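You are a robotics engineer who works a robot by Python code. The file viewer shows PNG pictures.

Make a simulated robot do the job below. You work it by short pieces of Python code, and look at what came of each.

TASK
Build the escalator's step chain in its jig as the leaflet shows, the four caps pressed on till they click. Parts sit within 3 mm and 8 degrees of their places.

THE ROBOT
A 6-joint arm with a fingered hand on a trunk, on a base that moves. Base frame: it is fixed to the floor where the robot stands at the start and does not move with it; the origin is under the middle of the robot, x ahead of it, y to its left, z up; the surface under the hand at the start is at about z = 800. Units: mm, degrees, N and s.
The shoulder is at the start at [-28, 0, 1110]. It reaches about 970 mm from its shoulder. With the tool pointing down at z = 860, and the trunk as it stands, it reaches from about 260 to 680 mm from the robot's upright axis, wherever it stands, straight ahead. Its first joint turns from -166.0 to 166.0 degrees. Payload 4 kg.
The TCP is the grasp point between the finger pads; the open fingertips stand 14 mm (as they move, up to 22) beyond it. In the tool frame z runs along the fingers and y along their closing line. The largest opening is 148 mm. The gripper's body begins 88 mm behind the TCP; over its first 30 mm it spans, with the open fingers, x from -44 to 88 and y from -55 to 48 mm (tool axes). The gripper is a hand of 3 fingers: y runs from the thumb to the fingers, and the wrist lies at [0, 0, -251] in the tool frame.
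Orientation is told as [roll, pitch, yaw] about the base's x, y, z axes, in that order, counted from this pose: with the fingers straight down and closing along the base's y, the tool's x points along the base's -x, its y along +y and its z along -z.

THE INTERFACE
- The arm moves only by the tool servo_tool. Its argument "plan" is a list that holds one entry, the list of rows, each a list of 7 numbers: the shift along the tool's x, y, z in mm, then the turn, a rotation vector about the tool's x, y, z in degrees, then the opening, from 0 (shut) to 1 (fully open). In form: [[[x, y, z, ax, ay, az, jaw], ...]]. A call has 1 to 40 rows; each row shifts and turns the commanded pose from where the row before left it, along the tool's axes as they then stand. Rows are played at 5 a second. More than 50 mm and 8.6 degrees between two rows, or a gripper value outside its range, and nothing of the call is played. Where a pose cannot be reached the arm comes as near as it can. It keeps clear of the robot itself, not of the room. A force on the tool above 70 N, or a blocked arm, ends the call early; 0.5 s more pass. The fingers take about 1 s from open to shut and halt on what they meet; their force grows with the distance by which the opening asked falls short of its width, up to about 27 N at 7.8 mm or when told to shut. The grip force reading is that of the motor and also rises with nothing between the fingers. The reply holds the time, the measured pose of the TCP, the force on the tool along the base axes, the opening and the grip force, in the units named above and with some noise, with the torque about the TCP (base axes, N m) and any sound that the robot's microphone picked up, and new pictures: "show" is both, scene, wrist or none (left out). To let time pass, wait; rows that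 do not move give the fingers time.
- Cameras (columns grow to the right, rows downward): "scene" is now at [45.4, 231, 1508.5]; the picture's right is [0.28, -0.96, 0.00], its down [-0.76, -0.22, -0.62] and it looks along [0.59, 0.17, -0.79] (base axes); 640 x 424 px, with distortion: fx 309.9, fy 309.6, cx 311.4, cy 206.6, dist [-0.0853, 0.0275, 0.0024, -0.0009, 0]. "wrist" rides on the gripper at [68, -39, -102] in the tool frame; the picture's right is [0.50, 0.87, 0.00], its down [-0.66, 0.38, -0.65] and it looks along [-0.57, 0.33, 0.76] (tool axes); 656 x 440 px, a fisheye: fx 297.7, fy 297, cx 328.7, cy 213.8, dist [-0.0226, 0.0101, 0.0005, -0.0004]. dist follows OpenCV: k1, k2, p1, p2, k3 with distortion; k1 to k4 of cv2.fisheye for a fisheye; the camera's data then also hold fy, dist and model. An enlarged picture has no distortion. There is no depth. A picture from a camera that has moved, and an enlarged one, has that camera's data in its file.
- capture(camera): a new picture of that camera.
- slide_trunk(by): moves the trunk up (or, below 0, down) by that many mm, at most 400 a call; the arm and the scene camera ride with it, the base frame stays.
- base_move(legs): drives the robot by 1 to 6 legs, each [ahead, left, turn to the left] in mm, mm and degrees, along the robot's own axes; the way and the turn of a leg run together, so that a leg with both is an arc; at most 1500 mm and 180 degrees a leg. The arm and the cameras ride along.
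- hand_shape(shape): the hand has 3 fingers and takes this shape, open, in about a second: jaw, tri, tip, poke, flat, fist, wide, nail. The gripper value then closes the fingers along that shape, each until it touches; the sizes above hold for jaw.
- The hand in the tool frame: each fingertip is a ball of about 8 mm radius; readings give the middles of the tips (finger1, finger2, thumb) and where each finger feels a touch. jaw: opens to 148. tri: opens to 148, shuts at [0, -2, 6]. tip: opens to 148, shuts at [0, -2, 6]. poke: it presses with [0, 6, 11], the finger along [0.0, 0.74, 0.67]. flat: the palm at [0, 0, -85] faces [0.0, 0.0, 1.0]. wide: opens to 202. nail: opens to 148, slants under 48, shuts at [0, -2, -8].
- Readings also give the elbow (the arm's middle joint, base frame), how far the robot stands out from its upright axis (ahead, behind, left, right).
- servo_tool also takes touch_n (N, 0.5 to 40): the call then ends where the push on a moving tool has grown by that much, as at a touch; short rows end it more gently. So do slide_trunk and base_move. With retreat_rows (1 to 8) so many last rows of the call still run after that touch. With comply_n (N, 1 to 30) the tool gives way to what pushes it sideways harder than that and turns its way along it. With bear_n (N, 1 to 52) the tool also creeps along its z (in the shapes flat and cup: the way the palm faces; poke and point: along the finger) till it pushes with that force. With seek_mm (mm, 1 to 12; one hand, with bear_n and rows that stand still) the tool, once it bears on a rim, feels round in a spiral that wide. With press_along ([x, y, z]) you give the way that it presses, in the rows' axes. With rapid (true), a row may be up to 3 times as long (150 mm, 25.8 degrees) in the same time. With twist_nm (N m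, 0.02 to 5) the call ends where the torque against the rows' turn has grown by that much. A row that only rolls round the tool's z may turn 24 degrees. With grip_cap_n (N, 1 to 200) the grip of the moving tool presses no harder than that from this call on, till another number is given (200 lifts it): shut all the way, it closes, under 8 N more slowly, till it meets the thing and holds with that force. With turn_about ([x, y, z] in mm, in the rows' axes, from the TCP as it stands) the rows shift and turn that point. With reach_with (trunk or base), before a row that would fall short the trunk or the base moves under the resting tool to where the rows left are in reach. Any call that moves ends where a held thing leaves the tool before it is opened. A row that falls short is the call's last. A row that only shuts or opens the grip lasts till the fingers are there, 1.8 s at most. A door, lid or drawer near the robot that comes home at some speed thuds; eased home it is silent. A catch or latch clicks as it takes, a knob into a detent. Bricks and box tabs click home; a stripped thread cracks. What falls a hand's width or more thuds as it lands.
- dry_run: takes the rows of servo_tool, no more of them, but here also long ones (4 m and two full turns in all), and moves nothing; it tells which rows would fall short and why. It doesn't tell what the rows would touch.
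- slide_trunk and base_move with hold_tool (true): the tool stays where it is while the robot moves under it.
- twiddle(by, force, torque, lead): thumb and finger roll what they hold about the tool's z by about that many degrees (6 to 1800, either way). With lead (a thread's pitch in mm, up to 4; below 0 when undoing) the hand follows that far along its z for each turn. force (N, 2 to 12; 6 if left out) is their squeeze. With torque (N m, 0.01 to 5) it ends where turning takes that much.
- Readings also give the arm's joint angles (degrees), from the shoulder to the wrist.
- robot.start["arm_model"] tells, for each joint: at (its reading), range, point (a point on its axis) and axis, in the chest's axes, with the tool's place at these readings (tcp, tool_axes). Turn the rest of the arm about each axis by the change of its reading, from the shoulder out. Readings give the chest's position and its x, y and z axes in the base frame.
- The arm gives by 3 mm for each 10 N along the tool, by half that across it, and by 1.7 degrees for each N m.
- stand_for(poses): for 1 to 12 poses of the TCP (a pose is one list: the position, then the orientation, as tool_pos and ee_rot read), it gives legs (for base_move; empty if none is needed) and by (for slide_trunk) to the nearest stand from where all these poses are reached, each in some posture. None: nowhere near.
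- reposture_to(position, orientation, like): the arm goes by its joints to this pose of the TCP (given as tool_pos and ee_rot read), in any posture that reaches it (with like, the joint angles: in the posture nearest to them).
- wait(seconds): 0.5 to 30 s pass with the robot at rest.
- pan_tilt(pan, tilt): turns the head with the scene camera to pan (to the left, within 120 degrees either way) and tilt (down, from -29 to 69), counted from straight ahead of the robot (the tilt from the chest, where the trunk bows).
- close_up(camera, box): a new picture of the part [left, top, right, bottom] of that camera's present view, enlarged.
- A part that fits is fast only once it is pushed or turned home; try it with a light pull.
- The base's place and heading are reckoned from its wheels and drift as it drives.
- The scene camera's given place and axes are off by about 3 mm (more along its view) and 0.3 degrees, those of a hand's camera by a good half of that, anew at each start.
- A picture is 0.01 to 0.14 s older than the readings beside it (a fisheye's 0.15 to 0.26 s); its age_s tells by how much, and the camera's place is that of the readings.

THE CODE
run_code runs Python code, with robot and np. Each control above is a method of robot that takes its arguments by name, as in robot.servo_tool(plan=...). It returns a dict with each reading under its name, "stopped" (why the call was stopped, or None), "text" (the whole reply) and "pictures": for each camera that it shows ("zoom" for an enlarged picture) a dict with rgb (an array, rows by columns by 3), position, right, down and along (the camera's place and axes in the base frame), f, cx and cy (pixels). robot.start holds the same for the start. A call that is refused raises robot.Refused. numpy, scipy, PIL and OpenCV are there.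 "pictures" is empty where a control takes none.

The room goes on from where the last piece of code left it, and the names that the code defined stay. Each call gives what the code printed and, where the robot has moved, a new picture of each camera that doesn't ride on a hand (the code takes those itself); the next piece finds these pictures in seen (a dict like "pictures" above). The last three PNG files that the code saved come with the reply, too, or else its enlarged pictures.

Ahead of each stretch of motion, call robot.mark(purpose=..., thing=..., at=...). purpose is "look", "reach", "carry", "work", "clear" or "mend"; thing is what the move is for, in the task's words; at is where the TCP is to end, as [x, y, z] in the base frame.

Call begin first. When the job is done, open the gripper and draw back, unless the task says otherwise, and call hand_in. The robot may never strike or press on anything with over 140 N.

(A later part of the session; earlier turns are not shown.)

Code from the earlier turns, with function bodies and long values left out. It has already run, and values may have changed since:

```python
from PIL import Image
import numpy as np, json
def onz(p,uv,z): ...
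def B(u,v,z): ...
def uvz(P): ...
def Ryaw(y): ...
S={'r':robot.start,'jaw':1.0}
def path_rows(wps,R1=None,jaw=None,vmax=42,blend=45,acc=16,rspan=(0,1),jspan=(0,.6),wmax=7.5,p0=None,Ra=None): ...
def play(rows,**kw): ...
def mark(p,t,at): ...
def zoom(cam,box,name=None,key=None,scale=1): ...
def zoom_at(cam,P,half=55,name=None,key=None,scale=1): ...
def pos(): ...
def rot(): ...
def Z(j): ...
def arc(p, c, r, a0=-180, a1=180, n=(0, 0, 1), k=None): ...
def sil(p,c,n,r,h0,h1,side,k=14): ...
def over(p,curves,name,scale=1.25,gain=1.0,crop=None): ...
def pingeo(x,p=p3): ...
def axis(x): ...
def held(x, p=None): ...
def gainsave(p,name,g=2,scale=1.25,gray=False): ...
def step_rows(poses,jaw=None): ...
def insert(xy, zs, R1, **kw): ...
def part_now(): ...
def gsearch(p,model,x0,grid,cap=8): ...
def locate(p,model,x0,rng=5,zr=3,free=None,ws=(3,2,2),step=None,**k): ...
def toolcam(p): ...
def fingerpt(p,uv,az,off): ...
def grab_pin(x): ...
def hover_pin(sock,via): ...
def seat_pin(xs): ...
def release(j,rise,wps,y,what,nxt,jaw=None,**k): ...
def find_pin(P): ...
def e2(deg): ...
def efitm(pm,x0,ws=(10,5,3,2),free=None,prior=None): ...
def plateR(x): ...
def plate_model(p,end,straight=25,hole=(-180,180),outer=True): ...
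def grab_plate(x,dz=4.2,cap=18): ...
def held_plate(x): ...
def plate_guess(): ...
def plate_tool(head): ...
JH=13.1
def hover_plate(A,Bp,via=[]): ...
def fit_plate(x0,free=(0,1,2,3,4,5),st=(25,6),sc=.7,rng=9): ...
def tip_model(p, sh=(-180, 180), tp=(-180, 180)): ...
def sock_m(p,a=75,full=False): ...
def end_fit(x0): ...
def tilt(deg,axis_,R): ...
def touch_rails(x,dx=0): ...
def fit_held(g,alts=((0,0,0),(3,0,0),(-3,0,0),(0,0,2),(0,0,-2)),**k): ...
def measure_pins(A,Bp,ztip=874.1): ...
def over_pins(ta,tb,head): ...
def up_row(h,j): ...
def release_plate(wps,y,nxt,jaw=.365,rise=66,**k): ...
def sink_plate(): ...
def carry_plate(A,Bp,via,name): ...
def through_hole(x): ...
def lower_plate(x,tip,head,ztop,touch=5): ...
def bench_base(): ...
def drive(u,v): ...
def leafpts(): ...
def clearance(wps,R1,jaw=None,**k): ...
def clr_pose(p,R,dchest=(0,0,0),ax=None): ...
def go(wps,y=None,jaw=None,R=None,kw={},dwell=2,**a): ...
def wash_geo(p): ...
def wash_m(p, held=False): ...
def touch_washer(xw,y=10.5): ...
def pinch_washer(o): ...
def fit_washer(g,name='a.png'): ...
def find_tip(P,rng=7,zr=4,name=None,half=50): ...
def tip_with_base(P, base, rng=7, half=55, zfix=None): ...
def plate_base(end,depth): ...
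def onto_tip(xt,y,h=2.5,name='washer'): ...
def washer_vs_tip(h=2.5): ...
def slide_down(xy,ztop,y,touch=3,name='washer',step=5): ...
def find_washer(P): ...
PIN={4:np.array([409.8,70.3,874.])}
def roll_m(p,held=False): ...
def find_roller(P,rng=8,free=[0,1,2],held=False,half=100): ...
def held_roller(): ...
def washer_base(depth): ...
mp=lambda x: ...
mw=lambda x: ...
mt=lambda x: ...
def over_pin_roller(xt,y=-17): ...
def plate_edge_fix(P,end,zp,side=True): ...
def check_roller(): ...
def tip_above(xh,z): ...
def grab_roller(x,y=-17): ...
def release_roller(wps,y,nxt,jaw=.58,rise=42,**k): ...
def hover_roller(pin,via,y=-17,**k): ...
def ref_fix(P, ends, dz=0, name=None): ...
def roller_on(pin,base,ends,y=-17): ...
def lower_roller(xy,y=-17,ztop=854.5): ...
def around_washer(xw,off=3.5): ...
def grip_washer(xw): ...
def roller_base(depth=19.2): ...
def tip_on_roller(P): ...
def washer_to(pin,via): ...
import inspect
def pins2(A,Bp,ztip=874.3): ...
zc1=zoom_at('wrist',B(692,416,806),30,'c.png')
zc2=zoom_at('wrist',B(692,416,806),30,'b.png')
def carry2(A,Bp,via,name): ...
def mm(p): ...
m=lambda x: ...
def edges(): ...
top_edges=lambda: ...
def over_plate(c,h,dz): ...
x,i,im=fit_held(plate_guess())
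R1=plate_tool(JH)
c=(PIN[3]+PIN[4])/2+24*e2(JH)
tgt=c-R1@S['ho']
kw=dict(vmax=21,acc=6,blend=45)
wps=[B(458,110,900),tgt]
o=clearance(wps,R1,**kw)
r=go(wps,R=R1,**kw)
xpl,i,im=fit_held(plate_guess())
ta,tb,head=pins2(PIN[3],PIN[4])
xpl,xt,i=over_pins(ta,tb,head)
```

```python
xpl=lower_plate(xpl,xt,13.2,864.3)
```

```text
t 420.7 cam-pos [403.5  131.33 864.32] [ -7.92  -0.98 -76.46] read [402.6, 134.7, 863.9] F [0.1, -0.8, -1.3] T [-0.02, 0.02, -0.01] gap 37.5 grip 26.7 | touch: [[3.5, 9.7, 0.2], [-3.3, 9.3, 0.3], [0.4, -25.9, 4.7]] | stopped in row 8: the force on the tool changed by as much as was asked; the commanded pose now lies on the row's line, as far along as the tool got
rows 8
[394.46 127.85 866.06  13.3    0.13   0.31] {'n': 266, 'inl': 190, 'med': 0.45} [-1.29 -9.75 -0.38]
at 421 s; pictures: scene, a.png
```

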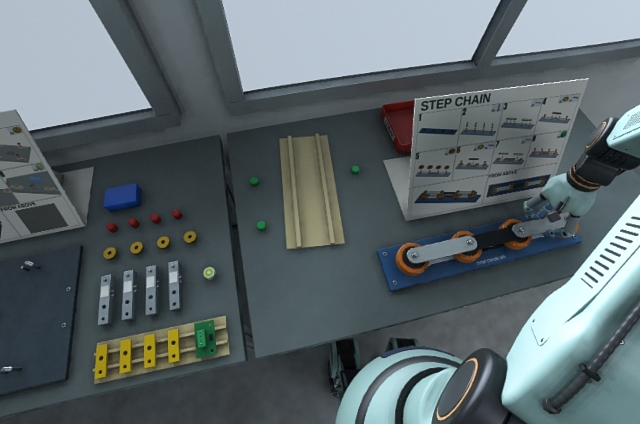

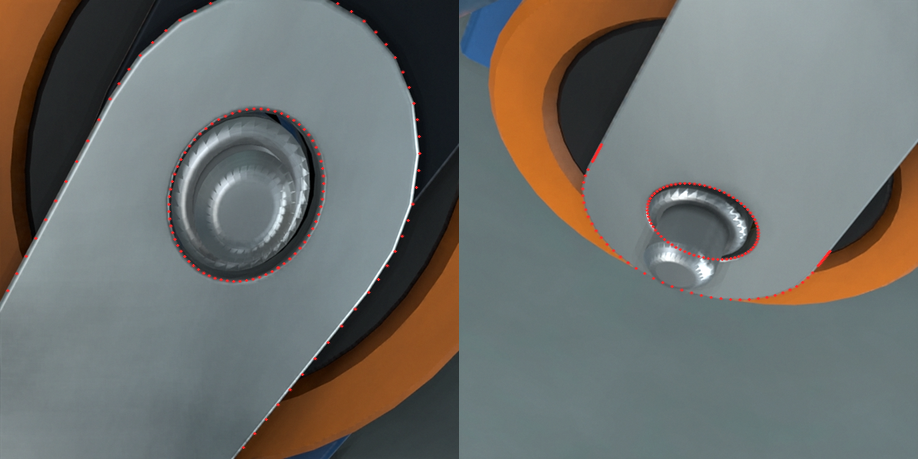

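```python
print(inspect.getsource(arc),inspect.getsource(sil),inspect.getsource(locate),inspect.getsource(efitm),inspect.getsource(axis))
def capgeo(p):
    # x: top centre (3), r top, r side, chamfer depth, groove depth, height
    return lambda x:[arc(p,np.array(x[:3]),x[3]),arc(p,x[:3]-np.array([0,0,x[5]]),x[4],-100,100),arc(p,x[:3]-np.array([0,0,x[6]]),x[4],-65,65),arc(p,x[:3]-np.array([0,0,x[7]]),x[4],-75,75)]
g=onz(zc2,(317,390),812.5);print(g,onz(zc1,(328,390),812.5))
for p,u in ((zc1,(328,390)),(zc2,(317,390))):
    g=onz(p,u,812.5);x,i=efitm([(p,capgeo(p))],np.r_[g,8.7,10.8,2.2,5.5,14],ws=(12,6,3,2),free=[0,1,3,4,5,6,7]);print(x,i)
over(zc2,capgeo(zc2)(x),'a.png',1,1.4)
q=zoom('scene',[235,155,375,248],'b.png')
```

```text
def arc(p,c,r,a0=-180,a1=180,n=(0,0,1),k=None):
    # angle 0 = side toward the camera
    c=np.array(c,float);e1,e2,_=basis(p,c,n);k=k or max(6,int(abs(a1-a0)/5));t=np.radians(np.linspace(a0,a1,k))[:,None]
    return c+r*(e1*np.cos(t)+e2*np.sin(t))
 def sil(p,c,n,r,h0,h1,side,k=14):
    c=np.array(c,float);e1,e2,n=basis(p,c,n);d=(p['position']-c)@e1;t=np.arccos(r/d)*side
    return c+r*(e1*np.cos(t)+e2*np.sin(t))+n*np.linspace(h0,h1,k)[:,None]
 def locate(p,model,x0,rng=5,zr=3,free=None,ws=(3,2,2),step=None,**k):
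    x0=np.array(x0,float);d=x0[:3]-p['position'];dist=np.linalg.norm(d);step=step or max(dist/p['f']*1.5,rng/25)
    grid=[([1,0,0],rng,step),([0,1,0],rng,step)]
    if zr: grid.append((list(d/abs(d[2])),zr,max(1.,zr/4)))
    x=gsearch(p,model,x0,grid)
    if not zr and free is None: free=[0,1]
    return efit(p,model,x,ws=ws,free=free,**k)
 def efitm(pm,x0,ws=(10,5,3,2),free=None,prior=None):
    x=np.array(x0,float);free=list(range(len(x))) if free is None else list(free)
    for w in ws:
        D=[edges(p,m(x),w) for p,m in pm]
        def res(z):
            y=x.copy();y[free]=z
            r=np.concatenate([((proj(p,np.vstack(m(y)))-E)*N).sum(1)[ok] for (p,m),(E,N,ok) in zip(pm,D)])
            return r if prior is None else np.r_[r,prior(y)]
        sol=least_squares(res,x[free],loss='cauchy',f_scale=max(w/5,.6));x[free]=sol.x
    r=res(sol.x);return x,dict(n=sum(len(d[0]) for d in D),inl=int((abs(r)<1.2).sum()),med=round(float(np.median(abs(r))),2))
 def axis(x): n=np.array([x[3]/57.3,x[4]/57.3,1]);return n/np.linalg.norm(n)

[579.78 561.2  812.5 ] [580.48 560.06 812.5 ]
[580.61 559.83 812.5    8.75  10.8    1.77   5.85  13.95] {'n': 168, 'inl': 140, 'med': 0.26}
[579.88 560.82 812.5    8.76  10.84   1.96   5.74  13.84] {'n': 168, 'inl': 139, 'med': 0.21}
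at 421 s; pictures: a.png, b.png
```

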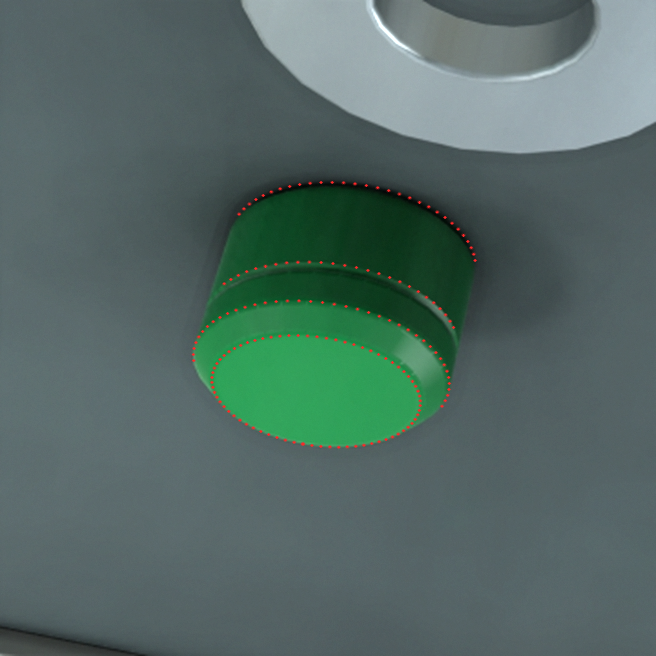

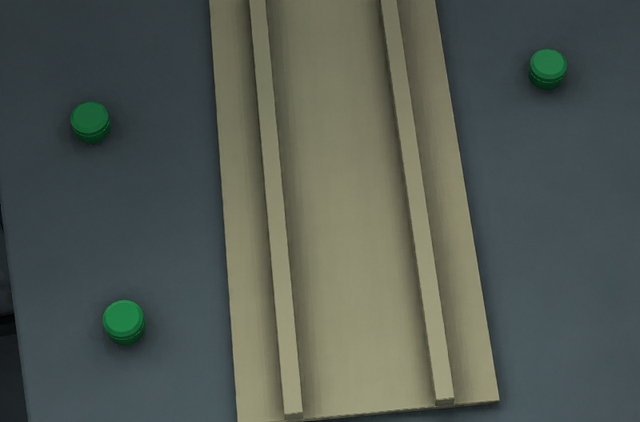

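```python
CP={k:onz(q,u,812.5) for k,u in {1:(124,316),2:(90,116),3:(548,63)}.items()};bias=np.array([580.2,560.3,812.5])-CP[3];print(bias)
CP={k:v+bias for k,v in CP.items()};print({k:uvz(v) for k,v in CP.items()})
PIN[3]=np.r_[(xpl[:3]+66.67*e2(103.25))[:2]-[.6,0],874];PIN[4]=np.r_[(xpl[:3]-66.67*e2(103.25))[:2]-[.6,0],874]
def cap_m(p,held=False):
    def m(x):
        n=axis(x);c=np.array(x[:3]);a=30 if held else 70
        L=[arc(p,c,8.75,-180,180,n),arc(p,c-n*1.9,10.8,-a-10,a+10,n),arc(p,c-n*5.8,10.8,-a,a,n),arc(p,c-n*13.9,10.8,-a,a,n)]
        return L
    return m
def find_cap(P,rng=6):
    z=zoom_at('wrist',P-[0,0,6],45);m=cap_m(z);x,i=locate(z,m,np.r_[P,0,0],rng,3,free=[0,1,2]);print('cap',x,i,uvz(x[:3]));over(z,m(x),'a.png',.9,1.4);return x,i
CY=-76.5;P=CP[3]+[0,0,34];kw=dict(blend=45,vmax=42,acc=11)
wps=[B(462,120,922),B(478,440,915),B(610,468,885),P]
o=clearance([pos()+[0,0,52]]+wps,Ryaw(CY),.22,**kw);assert o[:,:4].min()>15
rows=[up_row(1,.2),up_row(2.5,.3),up_row(3,.365)];S['jaw']=.365;p0=pos()+[0,0,6.5]
mark('clear','grey plate',p0+[0,0,46]);rows+=path_rows([p0+[0,0,46]]+wps,Ryaw(CY),.22,p0=p0,rspan=(.08,.5),jspan=(.3,.7),**kw)+[Z(.22)]*2
mark('reach','cap',P);r=play(rows);print(r['fingertips'])
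xc,i=find_cap(CP[3]);Image.fromarray(S['w']['rgb']).save('b.png')
```

```text
[-4.54 -1.1   0.  ]
{1: array([583.15, 683.89, 812.5 ]), 2: array([714.32, 684.73, 812.5 ]), 3: array([692.09, 414.22, 812.5 ])}
rows 20 min forearm, wrist, fingers, camera [ 45.34  33.65  55.63 134.58] elbow 93.0 134.0
t 425.7 cam-pos [582.94 560.29 844.67] [ -0.22   0.39 -76.97] read [581.6, 562.9, 846.8] F [0.4, 0.1, 0.3] T [-0.01, 0.02, 0.0] gap 31.8 grip 0.0 | mean force: [-0.15, 0.17, 0.0]
[[20.7, 12.4, 5.9], [-20.8, 11.9, 6.2], [0.7, -24.2, 5.4]]
cap [581.82 558.76 810.69   0.     0.  ] {'n': 160, 'inl': 139, 'med': 0.39} [693.32 412.35 810.69]
at 426 s; pictures: scene, a.png, b.png
```

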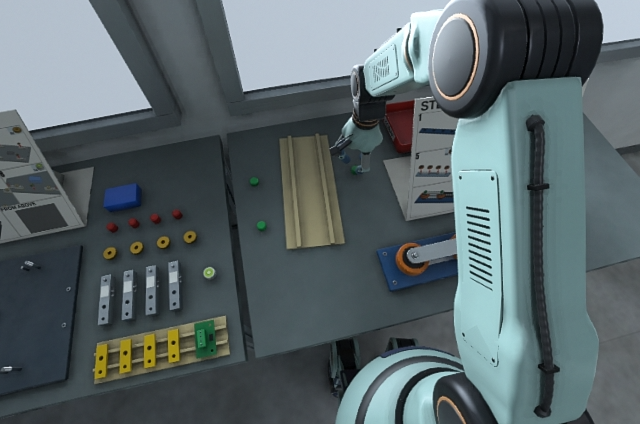

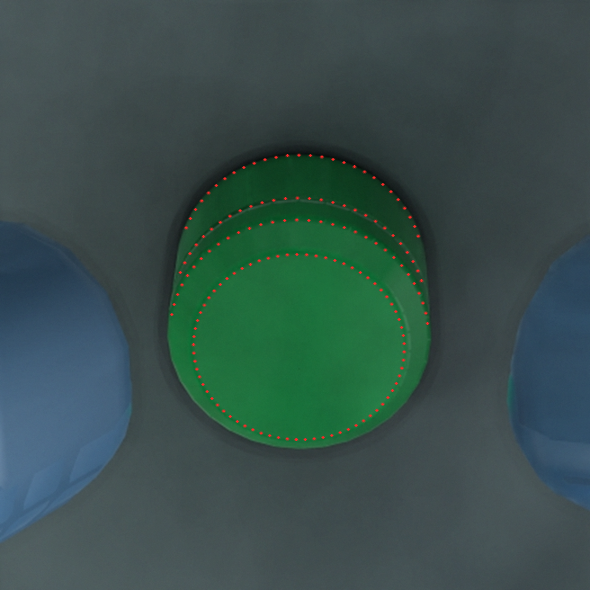

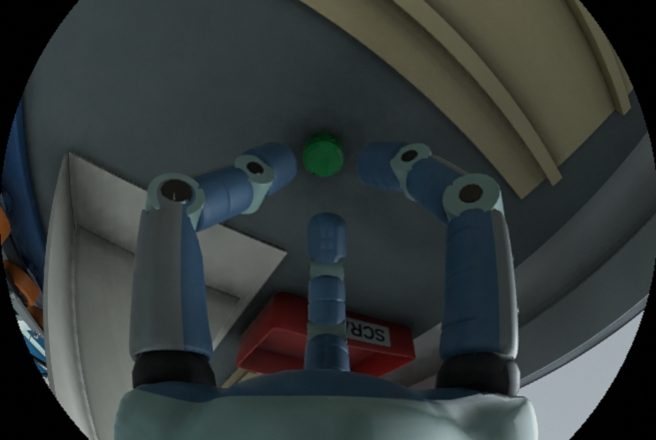

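```python
def around_cap(xc,h=2.2):
    R1=Ryaw(CY);c=np.array(xc[:3]);mark('reach','cap',c+[0,0,h]);h0=pos()[2]-c[2]
    r=play(step_rows([(c+[0,0,k],R1) for k in (29,23,17,12,8,4.8,h) if k<h0-3])+[Z(S['jaw'])]*2,touch_n=3);print(r['fingertips'])
    z=zoom_at('wrist',c-[0,0,5],60);m=cap_m(z,True);x,i=locate(z,m,xc,4,3,free=[0,1,2]);o=rot().T@(x[:3]-pos());print('cap',x,i,'in tool',o);over(z,m(x),'a.png',.8,1.5);return x,o
xc,o=around_cap(xc)
```

```text
t 427.8 cam-pos [581.97 558.03 814.06] [  0.23  -0.33 -76.44] read [579.9, 560.2, 815.9] F [-0.4, 0.6, 1.3] T [0.0, -0.01, -0.04] gap 31.8 grip 0.0 | mean force: [-0.08, 0.0, 0.38] | touch: [-, [-18.7, 13.1, 15.3], -]
[[20.7, 12.4, 5.9], [-20.8, 11.9, 6.2], [0.7, -24.2, 5.4]]
cap [582.18 559.35 813.25   0.     0.  ] {'n': 112, 'inl': 63, 'med': 0.81} in tool [1.24 0.52 0.81]
at 428 s; pictures: scene, a.png
```

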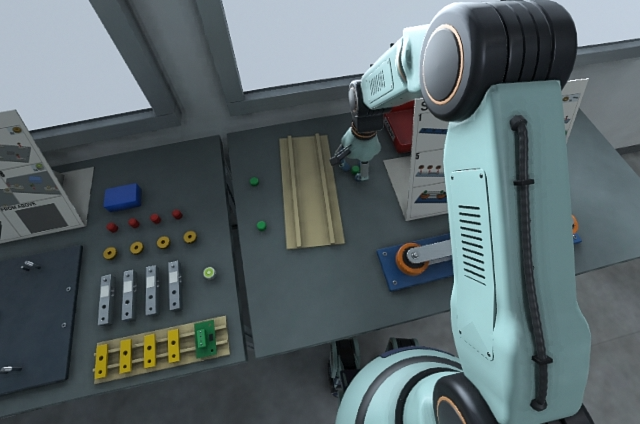

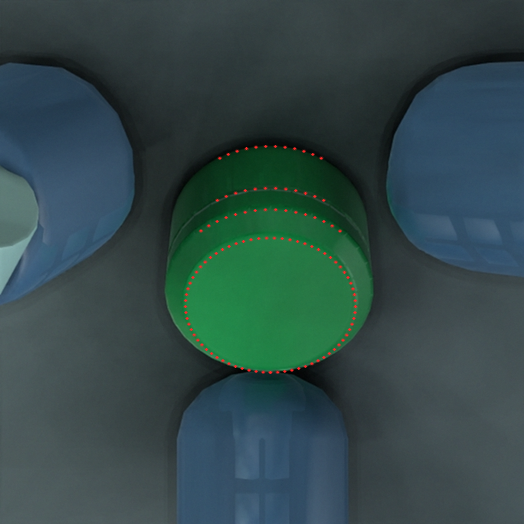

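```python
def fit_cap(g,name='a.png',free=[0,1,2,3,4]):
    z=zoom_at('wrist',np.array(g[:3])-[0,0,5],55);m=cap_m(z,True);x,i=locate(z,m,g,3,3,free=[0,1,2],ws=(6,4,2))
    if len(free)>3: x,i=efitm([(z,m)],x,ws=(3,2),free=free)
    print('cap',x,i);held(x);return x,i,over(z,m(x),name,.9,1.5)
def grip_cap(d):
    r=play([[float(d[0]),float(d[1]),float(d[2]),0,0,0,.18],Z(0),Z(0)],grip_cap_n=12);print(r['fingertips'])
    mark('carry','cap',pos()+[0,0,14])
    r=play([[0,0,-5,0,0,0,0],[0,0,-9,0,0,0,0],Z(0),Z(0)]);print(r['fingertips'])
    return fit_cap(np.r_[pos()+rot()@[0,0,2],0,0])
xc,i,_=grip_cap([.6,.4,-1.3])
```

```text
t 428.9 cam-pos [581.37 560.35 813.05] [  0.15  -0.37 -76.41] read [580.6, 560.9, 815.4] F [-0.7, 0.1, -0.1] T [0.01, -0.01, -0.01] gap 26.1 grip 11.7 | mean force: [-0.41, 0.26, 0.22] | touch: [[9.2, 5.1, 3.8], [-8.5, 4.0, 3.3], [-1.0, -12.6, 3.8]]
[[13.6, 8.4, 3.7], [-14.0, 7.8, 3.5], [-0.2, -18.2, 3.9]]
t 429.9 cam-pos [581.75 557.72 828.21] [  0.23  -0.37 -76.46] read [580.8, 562.7, 830.2] F [0.5, 0.5, 0.1] T [0.0, 0.01, 0.02] gap 24.6 grip 11.7 | mean force: [0.0, 0.03, 0.36] | touch: [[9.4, 5.2, 4.1], [-9.0, 5.0, 3.5], [-0.7, -11.4, 3.5]]
[[12.8, 8.1, 3.7], [-14.0, 7.8, 3.5], [0.4, -16.9, 3.8]]
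cap [579.75 558.78 828.85  -0.05  -0.62] {'n': 112, 'inl': 69, 'med': 0.44}
in hand [ 1.49 -1.69 -0.65] [-0.97  0.04]
at 430 s; pictures: scene, a.png
```

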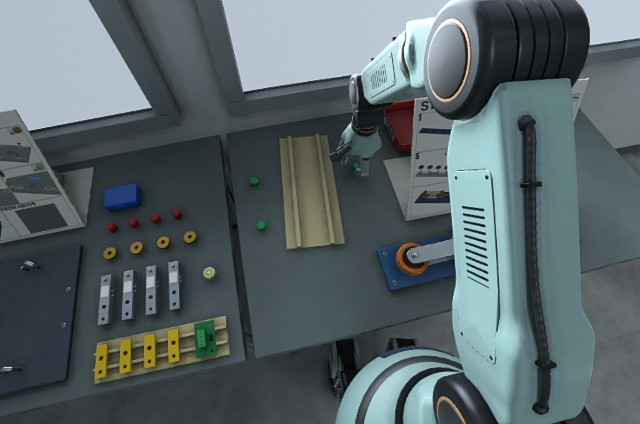

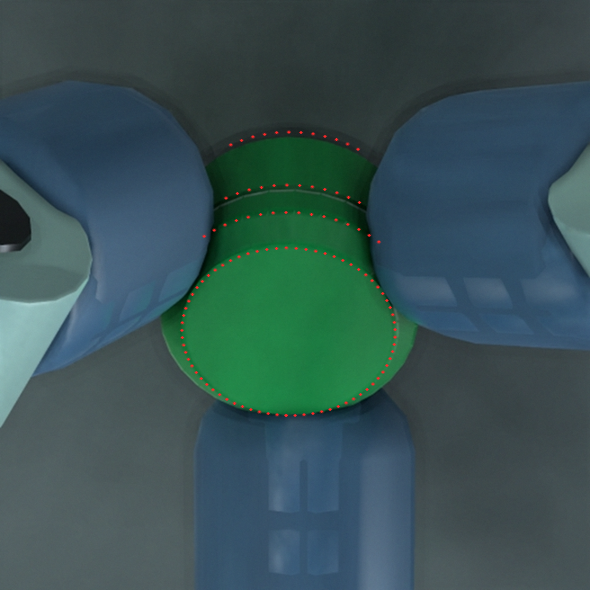

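```python
z=zoom_at('wrist',part_now()-[0,0,5],45)
def cg(p): return lambda x:[arc(p,np.array(x[:3]),x[3]),arc(p,x[:3]-np.array([0,0,x[5]]),x[4],105,140),arc(p,x[:3]-np.array([0,0,x[5]]),x[4],-140,-105),arc(p,x[:3]-np.array([0,0,x[5]]),x[4],-32,32),arc(p,x[:3]-np.array([0,0,x[6]]),x[4],-32,32),arc(p,x[:3]-np.array([0,0,x[7]]),x[4],-32,32)]
g=pos()+rot()@[0,-.85,1.6];x,i=efitm([(z,cg(z))],np.r_[g,8.95,11,2,5.4,13.6],ws=(8,4,2),free=[0,1,3,4,5,6,7]);print(x,i,rot().T@(x[:3]-pos()))
gainsave(z,'b.png',scale=1.2);over(z,cg(z)(x),'a.png',1.2,1.3);
```

```text
[580.83 557.63 826.61   9.03  10.88   1.71   5.23  13.4 ] {'n': 122, 'inl': 97, 'med': 0.38} [ 0.14 -0.92  1.6 ]
at 430 s; pictures: b.png, a.png
```

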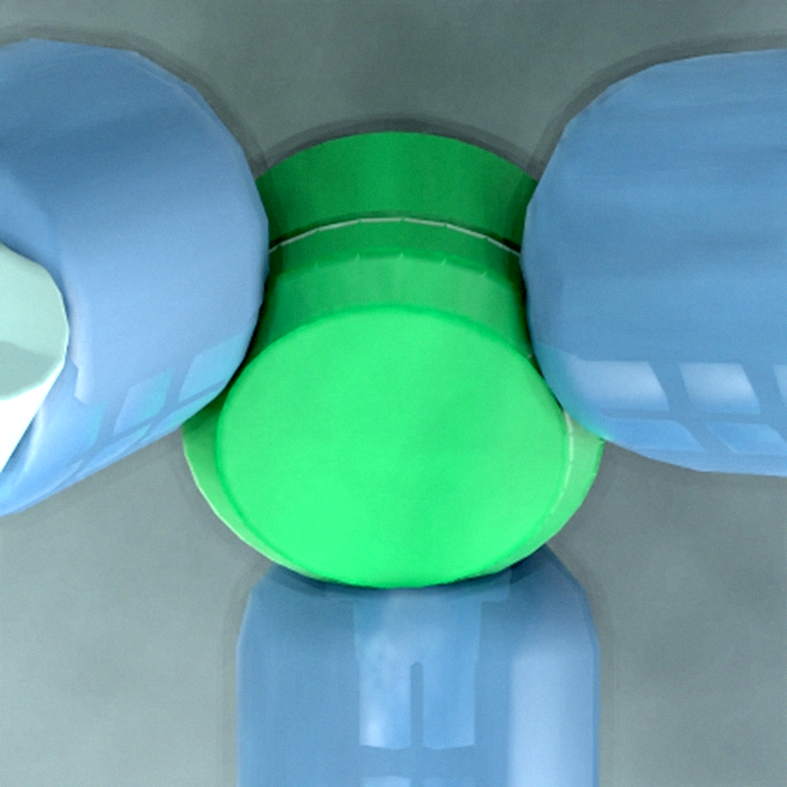

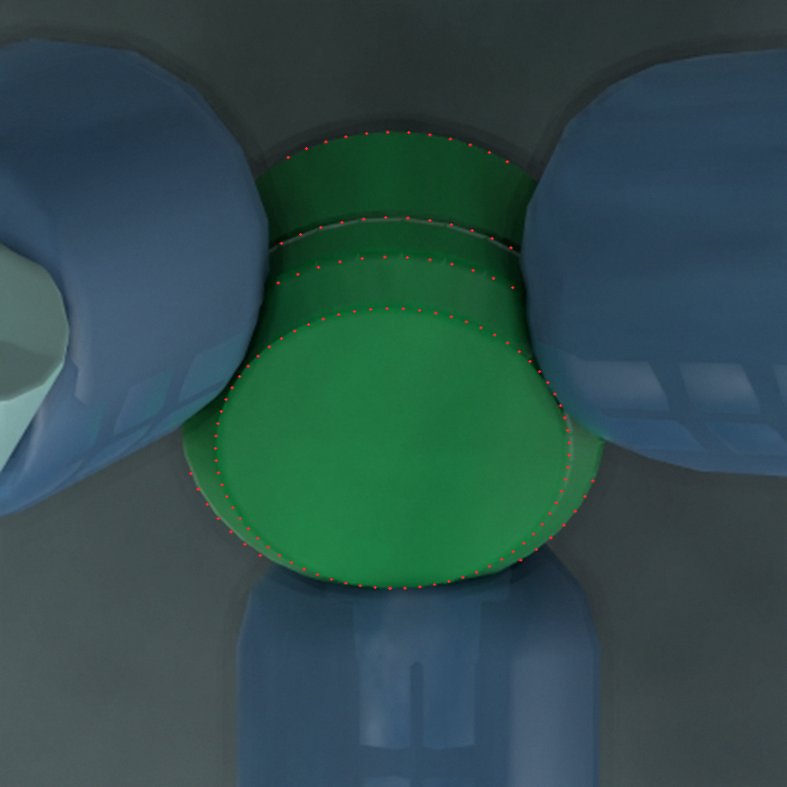

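```python
def caph(p):
    def m(x):
        n=axis(x);c=np.array(x[:3])
        return [arc(p,c,9.0,-180,180,n),arc(p,c-n*1.72,10.88,105,140,n),arc(p,c-n*1.72,10.88,-140,-105,n),arc(p,c-n*1.72,10.88,-32,32,n),arc(p,c-n*5.23,10.88,-32,32,n),arc(p,c-n*13.4,10.88,-32,32,n)]
    return m
def fit_cap(g=None):
    g=part_now() if g is None else g;n=np.degrees(rot()@[0,0,-1.])[:2]
    z=zoom_at('wrist',g-[0,0,5],45);m=caph(z);x,i=locate(z,m,np.r_[g,n],2.5,2,free=[0,1,2],ws=(5,3,2))
    o=rot().T@(x[:3]-pos());t=np.array([c for c in S['r']['touch'] if c is not None and not isinstance(c,str)],float)
    print('cap',x[:3],i,'in hand',o,'touch mean',t.mean(0) if len(t) else None);return o,over(z,m(x),None,.7,1.4)
S['ho']=np.array([.14,-.92,1.6]);S['hn']=np.array([0,0,-1.]);print(S['r']['touch'])
def tip_top(P,rng=5):
    # the pin's tip standing out of the top plate
    z=zoom_at('wrist',P-[0,0,6],45)
    m=lambda x:[arc(z,np.array(x[:3]),2.5),arc(z,np.array(x[:3])-[0,0,1.5],4.9,-130,130),arc(z,np.array(x[:3])-[0,0,8.8],7,-110,110)]
    x,i=locate(z,m,P,rng,0);print('tip',x,i);return x,over(z,m(x),None,.7,1.4)
def cap_to(pin,via):
    R1=Ryaw(CY);tgt=pin+[0,0,42]-R1@S['ho'];mark('carry','cap',tgt);wps=[pos()+[0,0,36]]+via+[tgt];kw=dict(blend=45,vmax=40,acc=10)
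    o=clearance(wps,R1,**kw);assert o[:,:4].min()>15;r=go(wps,R=R1,**kw);assert r['stopped'] is None;print(r['fingertips'])
    o,im=fit_cap();xt,im2=tip_top(pin);Image.fromarray(np.hstack([im,im2])).save('a.png');return o,xt
o,xt=cap_to(PIN[2],[B(610,468,890),B(478,440,918),B(440,290,922)]);print(PIN[2]);Image.fromarray(S['w']['rgb']).save('b.png')
```

```text
[[9.4, 5.2, 4.1], [-9.0, 5.0, 3.5], [-0.7, -11.4, 3.5]]
rows 16 min forearm, wrist, fingers, camera [ 40.62  32.07  58.12 133.55] elbow 93.0 138.0
t 433.6 cam-pos [350.8  322.7  917.49] [  0.09  -0.02 -76.54] read [350.0, 325.2, 917.7] F [-0.4, -0.3, 0.2] T [-0.01, 0.01, 0.0] gap 24.3 grip 12.1 | mean force: [-0.23, 0.18, -0.12] | touch: [[8.6, 5.0, 3.4], [-10.0, 4.1, 3.8], [-1.4, -12.1, 4.2]]
[[12.8, 8.1, 3.7], [-14.2, 6.7, 4.0], [0.2, -17.5, 5.6]]
cap [349.55 322.26 915.89] {'n': 122, 'inl': 79, 'med': 0.5} in hand [-0.14 -1.32  1.6 ] touch mean [-0.93 -1.    3.8 ]
tip [347.85 321.59 873.5 ] {'n': 168, 'inl': 98, 'med': 0.68}
[349.25 322.31 873.5 ]
at 434 s; pictures: scene, a.png, b.png
```

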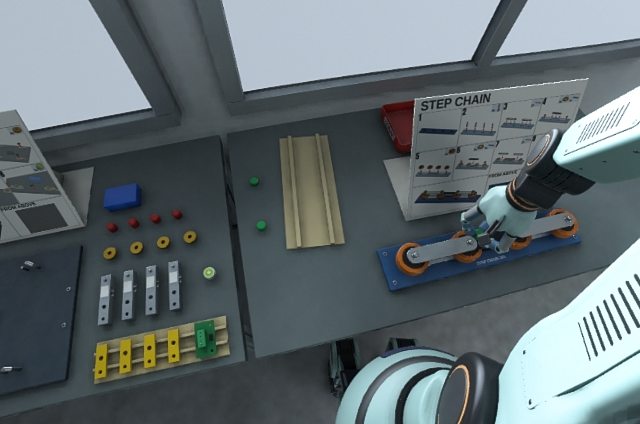

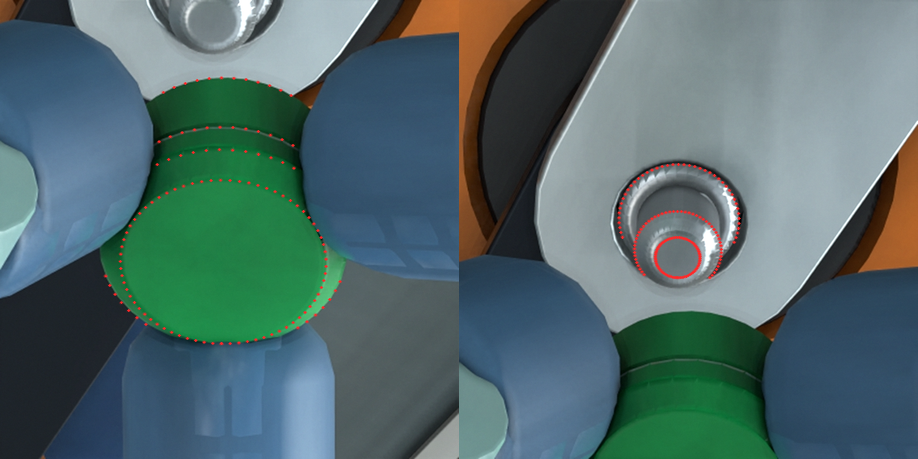

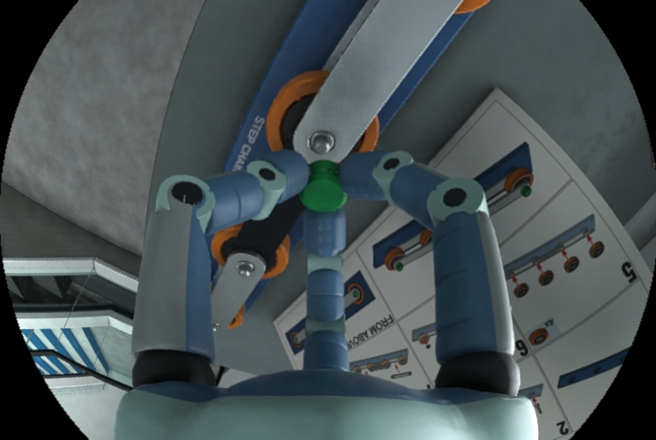

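```python
S['ho']=o.copy()
def plate_end(P,end,hd=JH,held_low=False):
    # P = tip of the pin; fits the top plate's end (hole and outline) to get the height in the camera's present frame
    z=zoom_at('wrist',P-[0,0,9]-end*14*e2(hd+90)*(1 if end<0 else 0),75)
    def m(x):
        c=np.array(x[:3]);ax_=e2(hd+90)*end;L=[arc(z,c,7.8,-75,75) if held_low else arc(z,c,7.8,-125,125)]
        if end<0:
            for sd in (1,-1): L.append(c+sd*16.85*e2(hd)-ax_*np.linspace(12 if held_low else 0,45,16)[:,None])
        else:
            t=np.radians(np.linspace(20,160,29))[:,None];L.append(c+16.85*(e2(hd)*np.cos(t)+ax_*np.sin(t)))
        return L
    x,i=locate(z,m,P-[0,0,8.8],3,3,free=[0,1,2],ws=(5,3,2));print('plate hole',x,i);return x,over(z,m(x),None,.7,1.4)
xh,im=plate_end(xt,-1);Image.fromarray(im).save('b.png')
ta,tb,head=pins2(xt,PIN[3])
```

```text
plate hole [348.21 321.49 864.81] {'n': 82, 'inl': 82, 'med': 0.29}
far [378.04 192.78 874.3 ] {'n': 144, 'inl': 96, 'med': 0.8}
near [347.59 322.01 874.3 ] {'n': 144, 'inl': 65, 'med': 0.51}
tips [347.81 321.76 873.68] [378.38 191.98 873.68] heading 13.257219372329047
at 434 s; pictures: b.png, a.png
```

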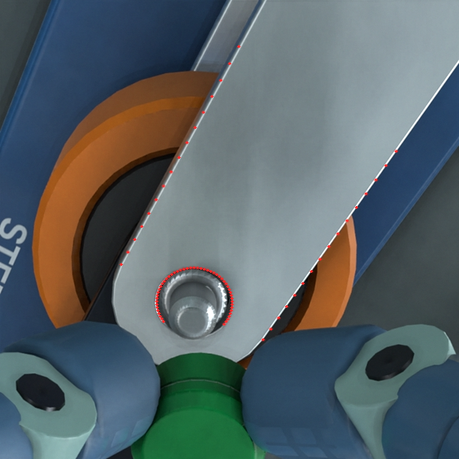

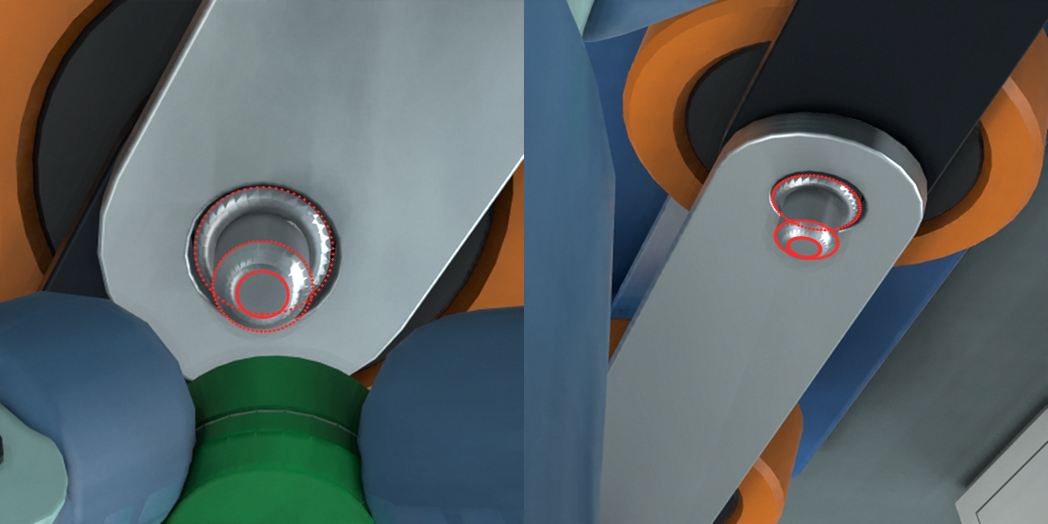

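```python
xt=np.array([347.85,321.65,873.65]);dph=xt-xh[:3];print(dph)
def cap_over(xt,gap=3):
    R1=Ryaw(CY);tgt=xt+[0,0,13.9+gap]-R1@S['ho'];mark('carry','cap',tgt)
    r=go([tgt+[0,0,12],tgt],R=R1,vmax=11,acc=6,blend=8,dwell=2);assert r['stopped'] is None
cap_over(xt)
o,im=fit_cap();xh2,im2=plate_end(xt,-1,held_low=True);Image.fromarray(np.hstack([im,im2])).save('a.png')
print('tip now',xh2[:3]+dph,'cap',part_now(),pos()+rot()@o)
```

```text
[-0.36  0.16  8.84]
t 434.9 cam-pos [347.95 322.36 893.94] [  0.14  -0.03 -76.48] read [348.4, 325.4, 894.0] F [-0.7, 0.1, -1.0] T [-0.01, 0.04, -0.03] gap 24.4 grip 12.0 | mean force: [0.22, 0.25, -0.31] | touch: [[9.7, 4.1, 4.7], [-10.1, 3.7, 4.4], [-1.4, -13.3, 4.0]]
cap [346.42 321.99 892.26] {'n': 122, 'inl': 84, 'med': 0.46} in hand [-0.01 -1.58  1.67] touch mean [-0.6  -1.83  4.37]
plate hole [347.81 322.18 866.  ] {'n': 62, 'inl': 48, 'med': 0.28}
tip now [347.44 322.34 874.84] cap [346.7  321.92 892.34] [346.42 321.99 892.26]
at 435 s; pictures: scene, a.png
```

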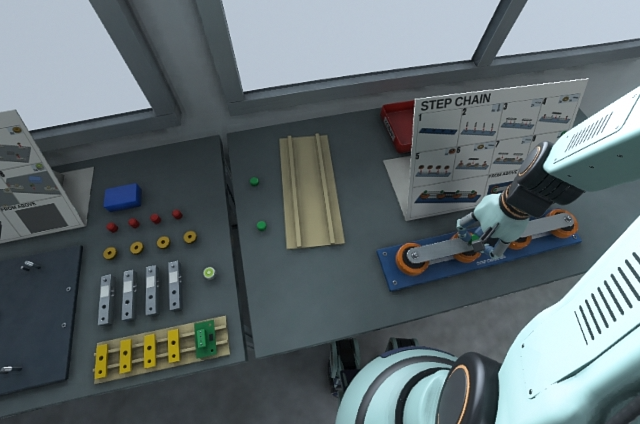

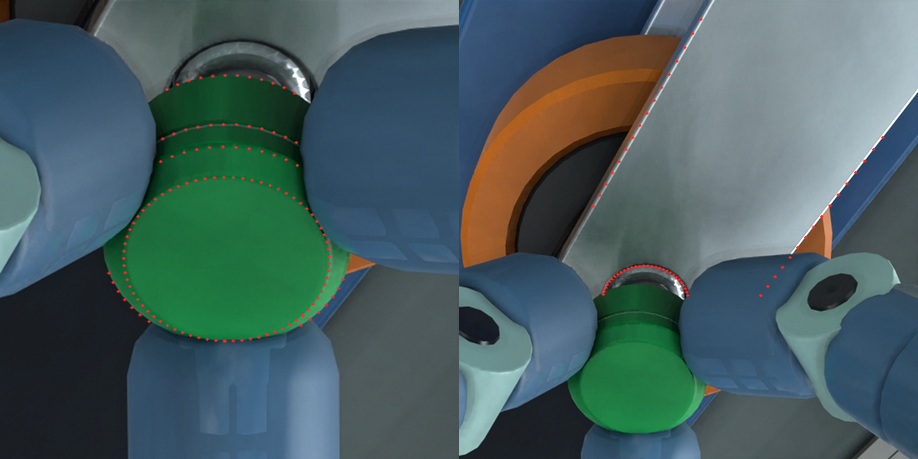

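```python
S['ho']=o.copy();tip=xh2[:3]+dph;seat=xh2[2]+13.9;R1=Ryaw(CY);mark('carry','cap',np.r_[tip[:2],seat]-R1@S['ho'])
r=insert(tip[:2],[seat+h for h in (11.5,10,8,6,4.5,3,1.5,0,-1.5)],R1,touch_n=4);print('cap top over seat',part_now()[2]-seat,r['fingertips'])
o,im=fit_cap();xh3,im2=plate_end(tip,-1,held_low=True);Image.fromarray(np.hstack([im,im2])).save('a.png')
```

```text
t 437.3 cam-pos [350.13 322.47 882.51] [ -0.43  -0.   -76.49] read [348.8, 326.6, 883.7] F [-0.4, -1.2, -0.9] T [-0.03, -0.02, -0.02] gap 24.3 grip 12.3 | touch: [[7.4, 4.8, 3.6], [-10.2, 4.3, 3.8], [-1.2, -13.1, 4.3]] | heard: snap | stopped in row 9: the force on the tool changed by as much as was asked; the commanded pose now lies on the row's line, as far along as the tool got
cap top over seat 0.9531379264975612 [[12.5, 7.4, 3.6], [-14.2, 6.7, 4.0], [-0.1, -18.1, 4.6]]
cap [348.47 321.94 880.94] {'n': 122, 'inl': 87, 'med': 0.44} in hand [-0.12 -1.73  1.59] touch mean [-1.33 -1.33  3.9 ]
plate hole [350.43 318.31 864.23] {'n': 62, 'inl': 39, 'med': 0.31}
at 437 s; pictures: scene, a.png
```

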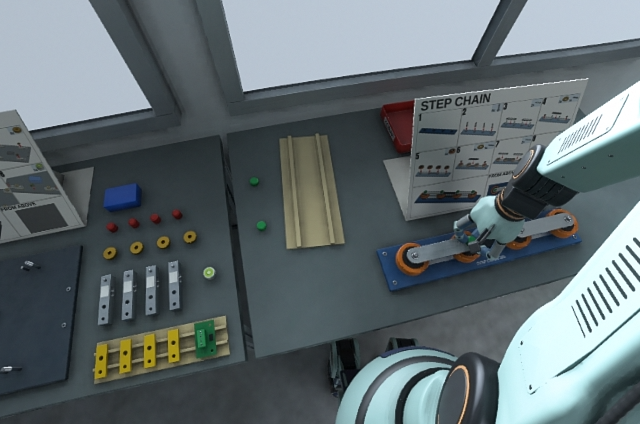

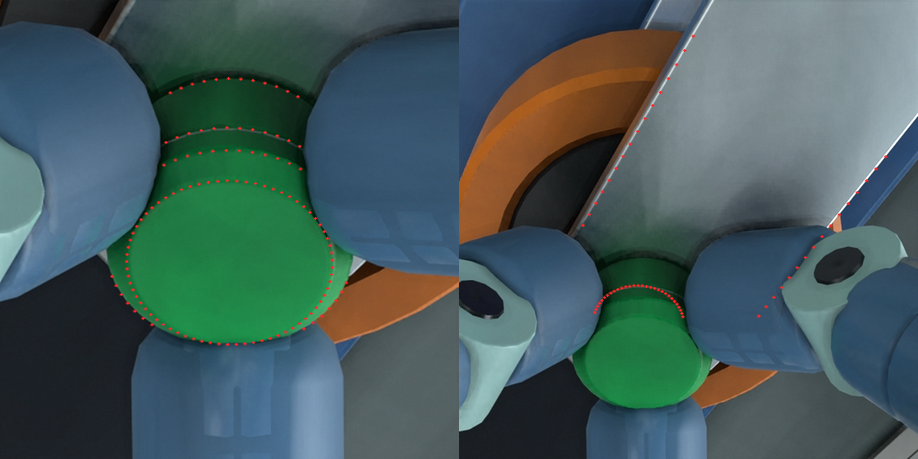

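```python
def press_pull():
    mark('work','cap',pos()-[0,0,1]);z0=S['r']['tool_pos'][2]
    r=play([[0,0,1.6,0,0,0,0],[0,0,1.6,0,0,0,0],Z(0),Z(0)]);fp=r['force'][2]
    r=play([[0,0,-2,0,0,0,0],[0,0,-1.6,0,0,0,0],[0,0,-1.2,0,0,0,0],Z(0),Z(0)]);print('pressed',fp,'pulled',r['force'][2],'rise',r['tool_pos'][2]-z0)
    o,im=fit_cap();q=zoom_at('wrist',part_now()-[0,0,12],75);Image.fromarray(np.hstack([im,over(q,[],None,.7,1)])).save('a.png');return r
r=press_pull()
```

```text
t 438.3 cam-pos [348.86 323.08 880.52] [ -0.42  -0.   -76.47] read [348.7, 326.1, 881.4] F [0.0, -2.3, 7.1] T [-0.03, 0.01, 0.02] gap 25.0 grip 12.3 | mean force: [-0.41, -1.54, 7.55] | touch: [[7.3, 3.9, 3.6], [-10.1, 4.9, 4.6], [-1.5, -13.3, 4.1]]
t 439.4 cam-pos [350.48 321.36 881.52] [ -0.43   0.16 -76.47] read [347.4, 326.6, 881.9] F [-0.2, -1.0, -4.6] T [0.06, 0.0, -0.02] gap 24.2 grip 11.8 | mean force: [0.35, -0.53, -4.25] | touch: [[9.4, 3.9, 3.5], [-10.0, 3.8, 4.7], [0.2, -13.3, 3.4]]
pressed 7.1 pulled -4.6 rise -1.8000000000000682
cap [348.83 321.09 879.34] {'n': 122, 'inl': 81, 'med': 0.43} in hand [ 0.12 -1.65  2.19] touch mean [-0.13 -1.87  3.87]
at 439 s; pictures: scene, a.png
```

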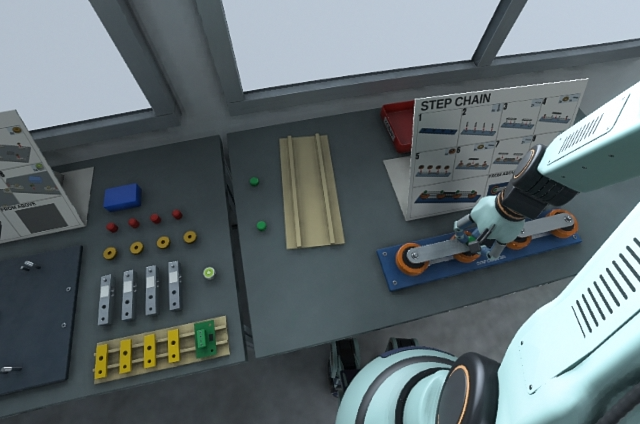

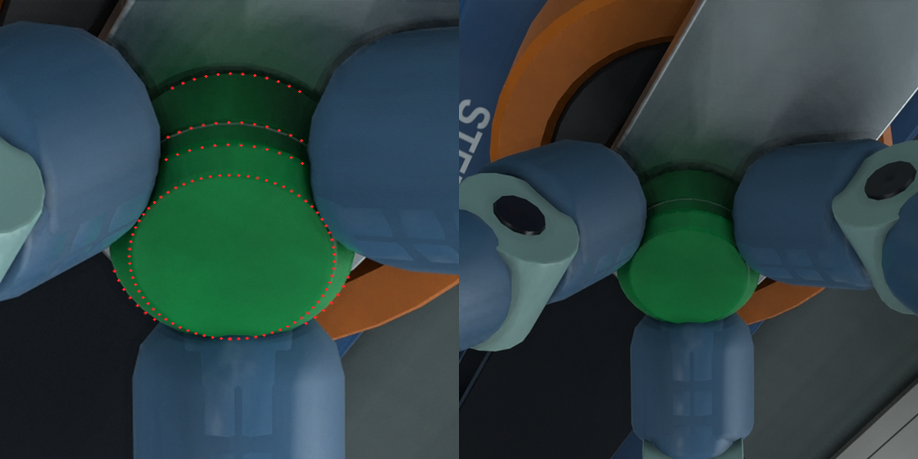

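```python
def next_cap(C,via):
    P=C+[0,0,34];kw=dict(blend=45,vmax=42,acc=11);p0=pos()-[0,0,1.3];S['jaw']=.22
    o=clearance([p0+[0,0,40]]+via+[P],Ryaw(CY),.22,**kw);assert o[:,:4].min()>15
    mark('clear','cap',p0+[0,0,40]);rows=[up_row(-1.3,0),Z(.22)]+path_rows([p0+[0,0,40]]+via+[P],Ryaw(CY),.22,p0=p0,**kw)+[Z(.22)]*2
    mark('reach','cap',P);r=play(rows);return find_cap(C)
def cap_m(p,held=False):
    def m(x):
        n=axis(x);c=np.array(x[:3]);a=45 if held else 70
        return [arc(p,c,8.95,-180,180,n),arc(p,c-n*1.72,10.88,-a-10,a+10,n),arc(p,c-n*1.72,10.88,105,150,n),arc(p,c-n*1.72,10.88,-150,-105,n),arc(p,c-n*5.3,10.88,-a,a,n),arc(p,c-n*13.5,10.88,-a,a,n)]
    return m
xc,i=next_cap(CP[1],[B(455,400,925),B(545,630,885)]);print(xc[:3]-CP[1])
zoom_at('scene',PIN[2],30,'b.png')
```

```text
rows 16 min forearm, wrist, fingers, camera [204.7  125.3   95.2  204.57] elbow 105.0 139.0
t 444.1 cam-pos [411.54 800.54 848.15] [ -0.01  -0.13 -76.46] read [410.6, 803.6, 849.0] F [0.1, -0.8, 0.0] T [-0.02, 0.01, -0.02] gap 33.3 grip 0.0 | mean force: [-0.27, -0.08, -0.24]
cap [412.71 798.82 812.57   0.     0.  ] {'n': 178, 'inl': 112, 'med': 0.38} [583.03 684.49 812.57]
[-0.26  0.55  0.07]
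at 444 s; pictures: scene, a.png, b.png
```

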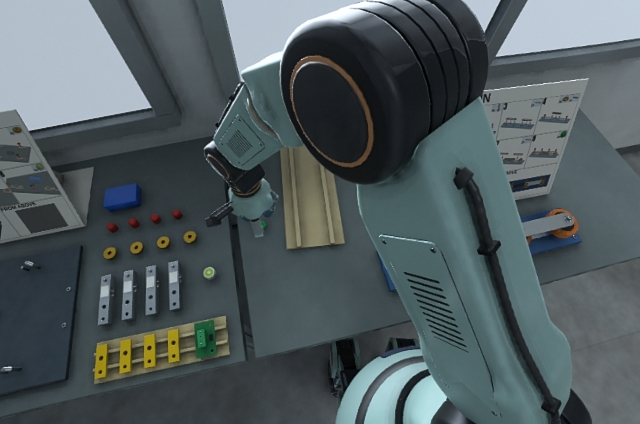

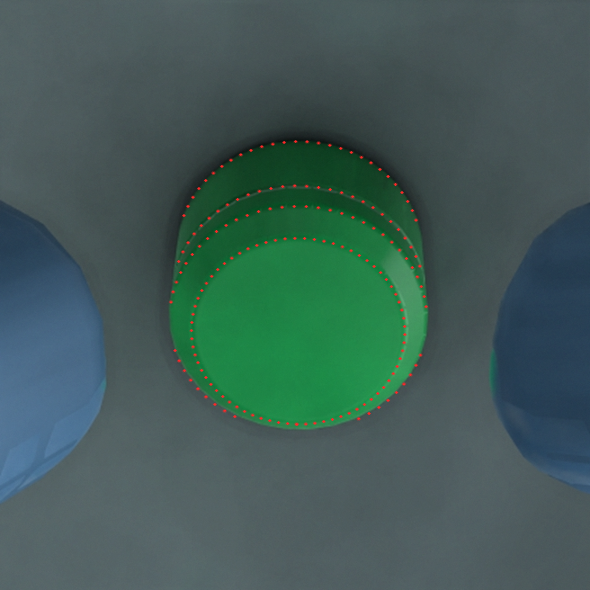

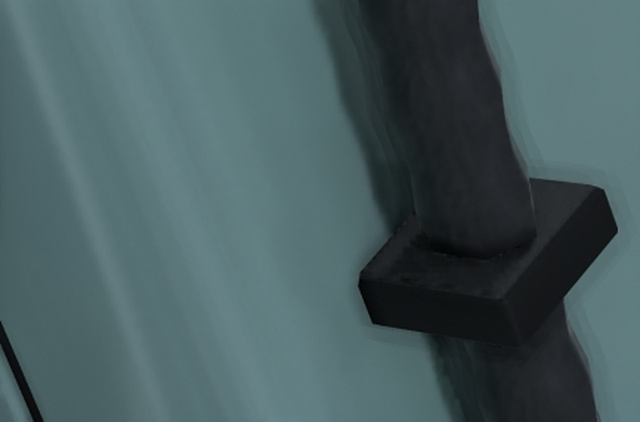

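```python
xc,o=around_cap(xc,h=2.4)
```

```text
t 446.2 cam-pos [411.58 799.42 817.26] [  0.05   0.39 -76.41] read [411.5, 802.4, 816.0] F [0.1, -0.4, -0.5] T [-0.01, -0.01, 0.01] gap 33.3 grip 0.0 | mean force: [-0.12, -0.04, -0.04]
[[20.7, 11.3, 5.1], [-20.7, 11.6, 4.9], [0.0, -23.8, 5.8]]
cap [412.01 798.84 813.56   0.     0.  ] {'n': 148, 'inl': 83, 'med': 0.58} in tool [-0.69  0.28  3.7 ]
at 446 s; pictures: scene, a.png
```

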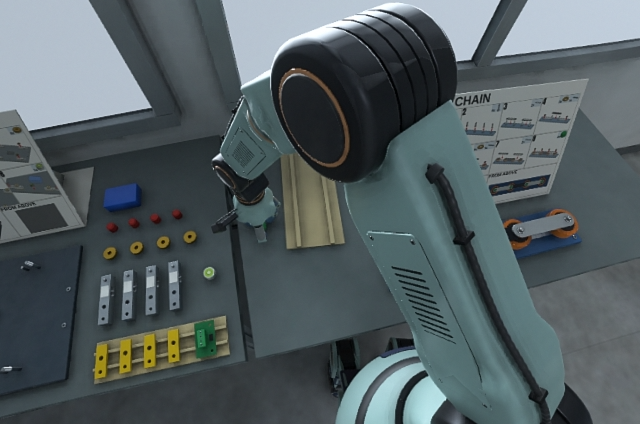

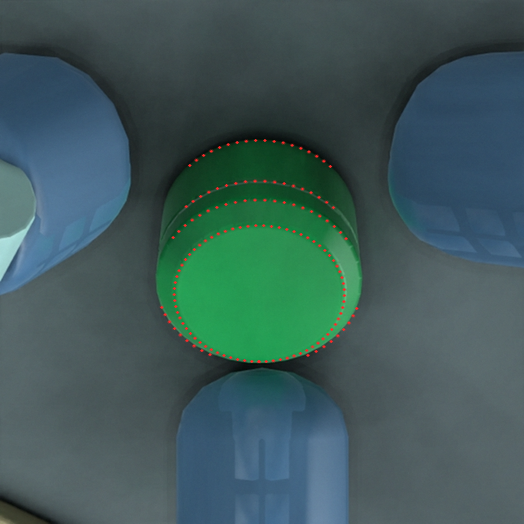

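```python
def grip_cap(d):
    r=play([[float(d[0]),float(d[1]),float(d[2]),0,0,0,.2],Z(0),Z(0)],grip_cap_n=12);print(r['fingertips'])
    mark('carry','cap',pos()+[0,0,14])
    r=play([[0,0,-5,0,0,0,0],[0,0,-9,0,0,0,0],Z(0)]);print(r['fingertips'])
    o,im=fit_cap(pos()+rot()@[0,-.9,1.7]);S['ho']=o;Image.fromarray(im).save('c.png');return o
o=grip_cap([-.6,.8,1.5]);assert 0<o[2]<3 and np.hypot(o[0],o[1]+.9)<2
o,xt=cap_to(PIN[3],[B(545,620,890),B(470,410,922),B(440,170,926)]);print(PIN[3]);Image.fromarray(S['w']['rgb']).save('b.png')
```

```text
t 447.7 cam-pos [412.55 798.15 816.3 ] [  0.1    0.3  -76.45] read [411.1, 800.9, 815.5] F [-0.2, 0.4, -0.3] T [-0.01, -0.01, 0.0] gap 17.8 grip 11.5 | mean force: [-0.28, 0.05, 0.56] | touch: [[9.0, 5.2, 5.7], [-9.3, 6.0, 6.6], [-0.2, -9.6, 5.6]]
[[14.4, 8.3, 5.8], [-14.0, 9.3, 5.4], [-0.2, -15.7, 4.9]]
t 448.6 cam-pos [413.84 797.58 828.5 ] [  0.15   0.5  -76.48] read [412.7, 802.1, 831.1] F [-0.2, 0.1, 1.1] T [-0.01, -0.03, 0.01] gap 18.1 grip 12.1 | touch: [[9.8, 4.9, 5.8], [-10.1, 6.1, 5.1], [-0.9, -10.9, 5.9]]
[[14.3, 7.9, 4.9], [-14.0, 9.3, 5.4], [-0.2, -15.7, 4.9]]
cap [414.21 797.69 826.76] {'n': 122, 'inl': 72, 'med': 0.66} in hand [0.   0.38 1.74] touch mean [-0.4   0.03  5.6 ]
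rows 20 min forearm, wrist, fingers, camera [192.21 109.86  85.17 190.28] elbow 105.0 137.0
t 453.2 cam-pos [377.21 191.07 921.29] [  0.15  -0.47 -76.41] read [376.0, 195.0, 922.6] F [0.4, 0.1, 0.1] T [0.0, 0.01, 0.0] gap 18.0 grip 11.5 | mean force: [-0.11, -0.06, -0.34] | touch: [[8.2, 4.3, 5.0], [-9.8, 4.6, 5.9], [-1.1, -10.6, 6.0]]
[[14.3, 7.9, 4.9], [-15.8, 8.3, 4.6], [0.1, -16.5, 5.9]]
cap [377.76 190.79 919.46] {'n': 122, 'inl': 68, 'med': 0.54} in hand [-0.38  0.46  1.84] touch mean [-0.9  -0.57  5.63]
tip [378.58 191.47 874.  ] {'n': 168, 'inl': 91, 'med': 0.54}
[378.58 192.75 874.  ]
at 453 s; pictures: scene, c.png, a.png, b.png
```

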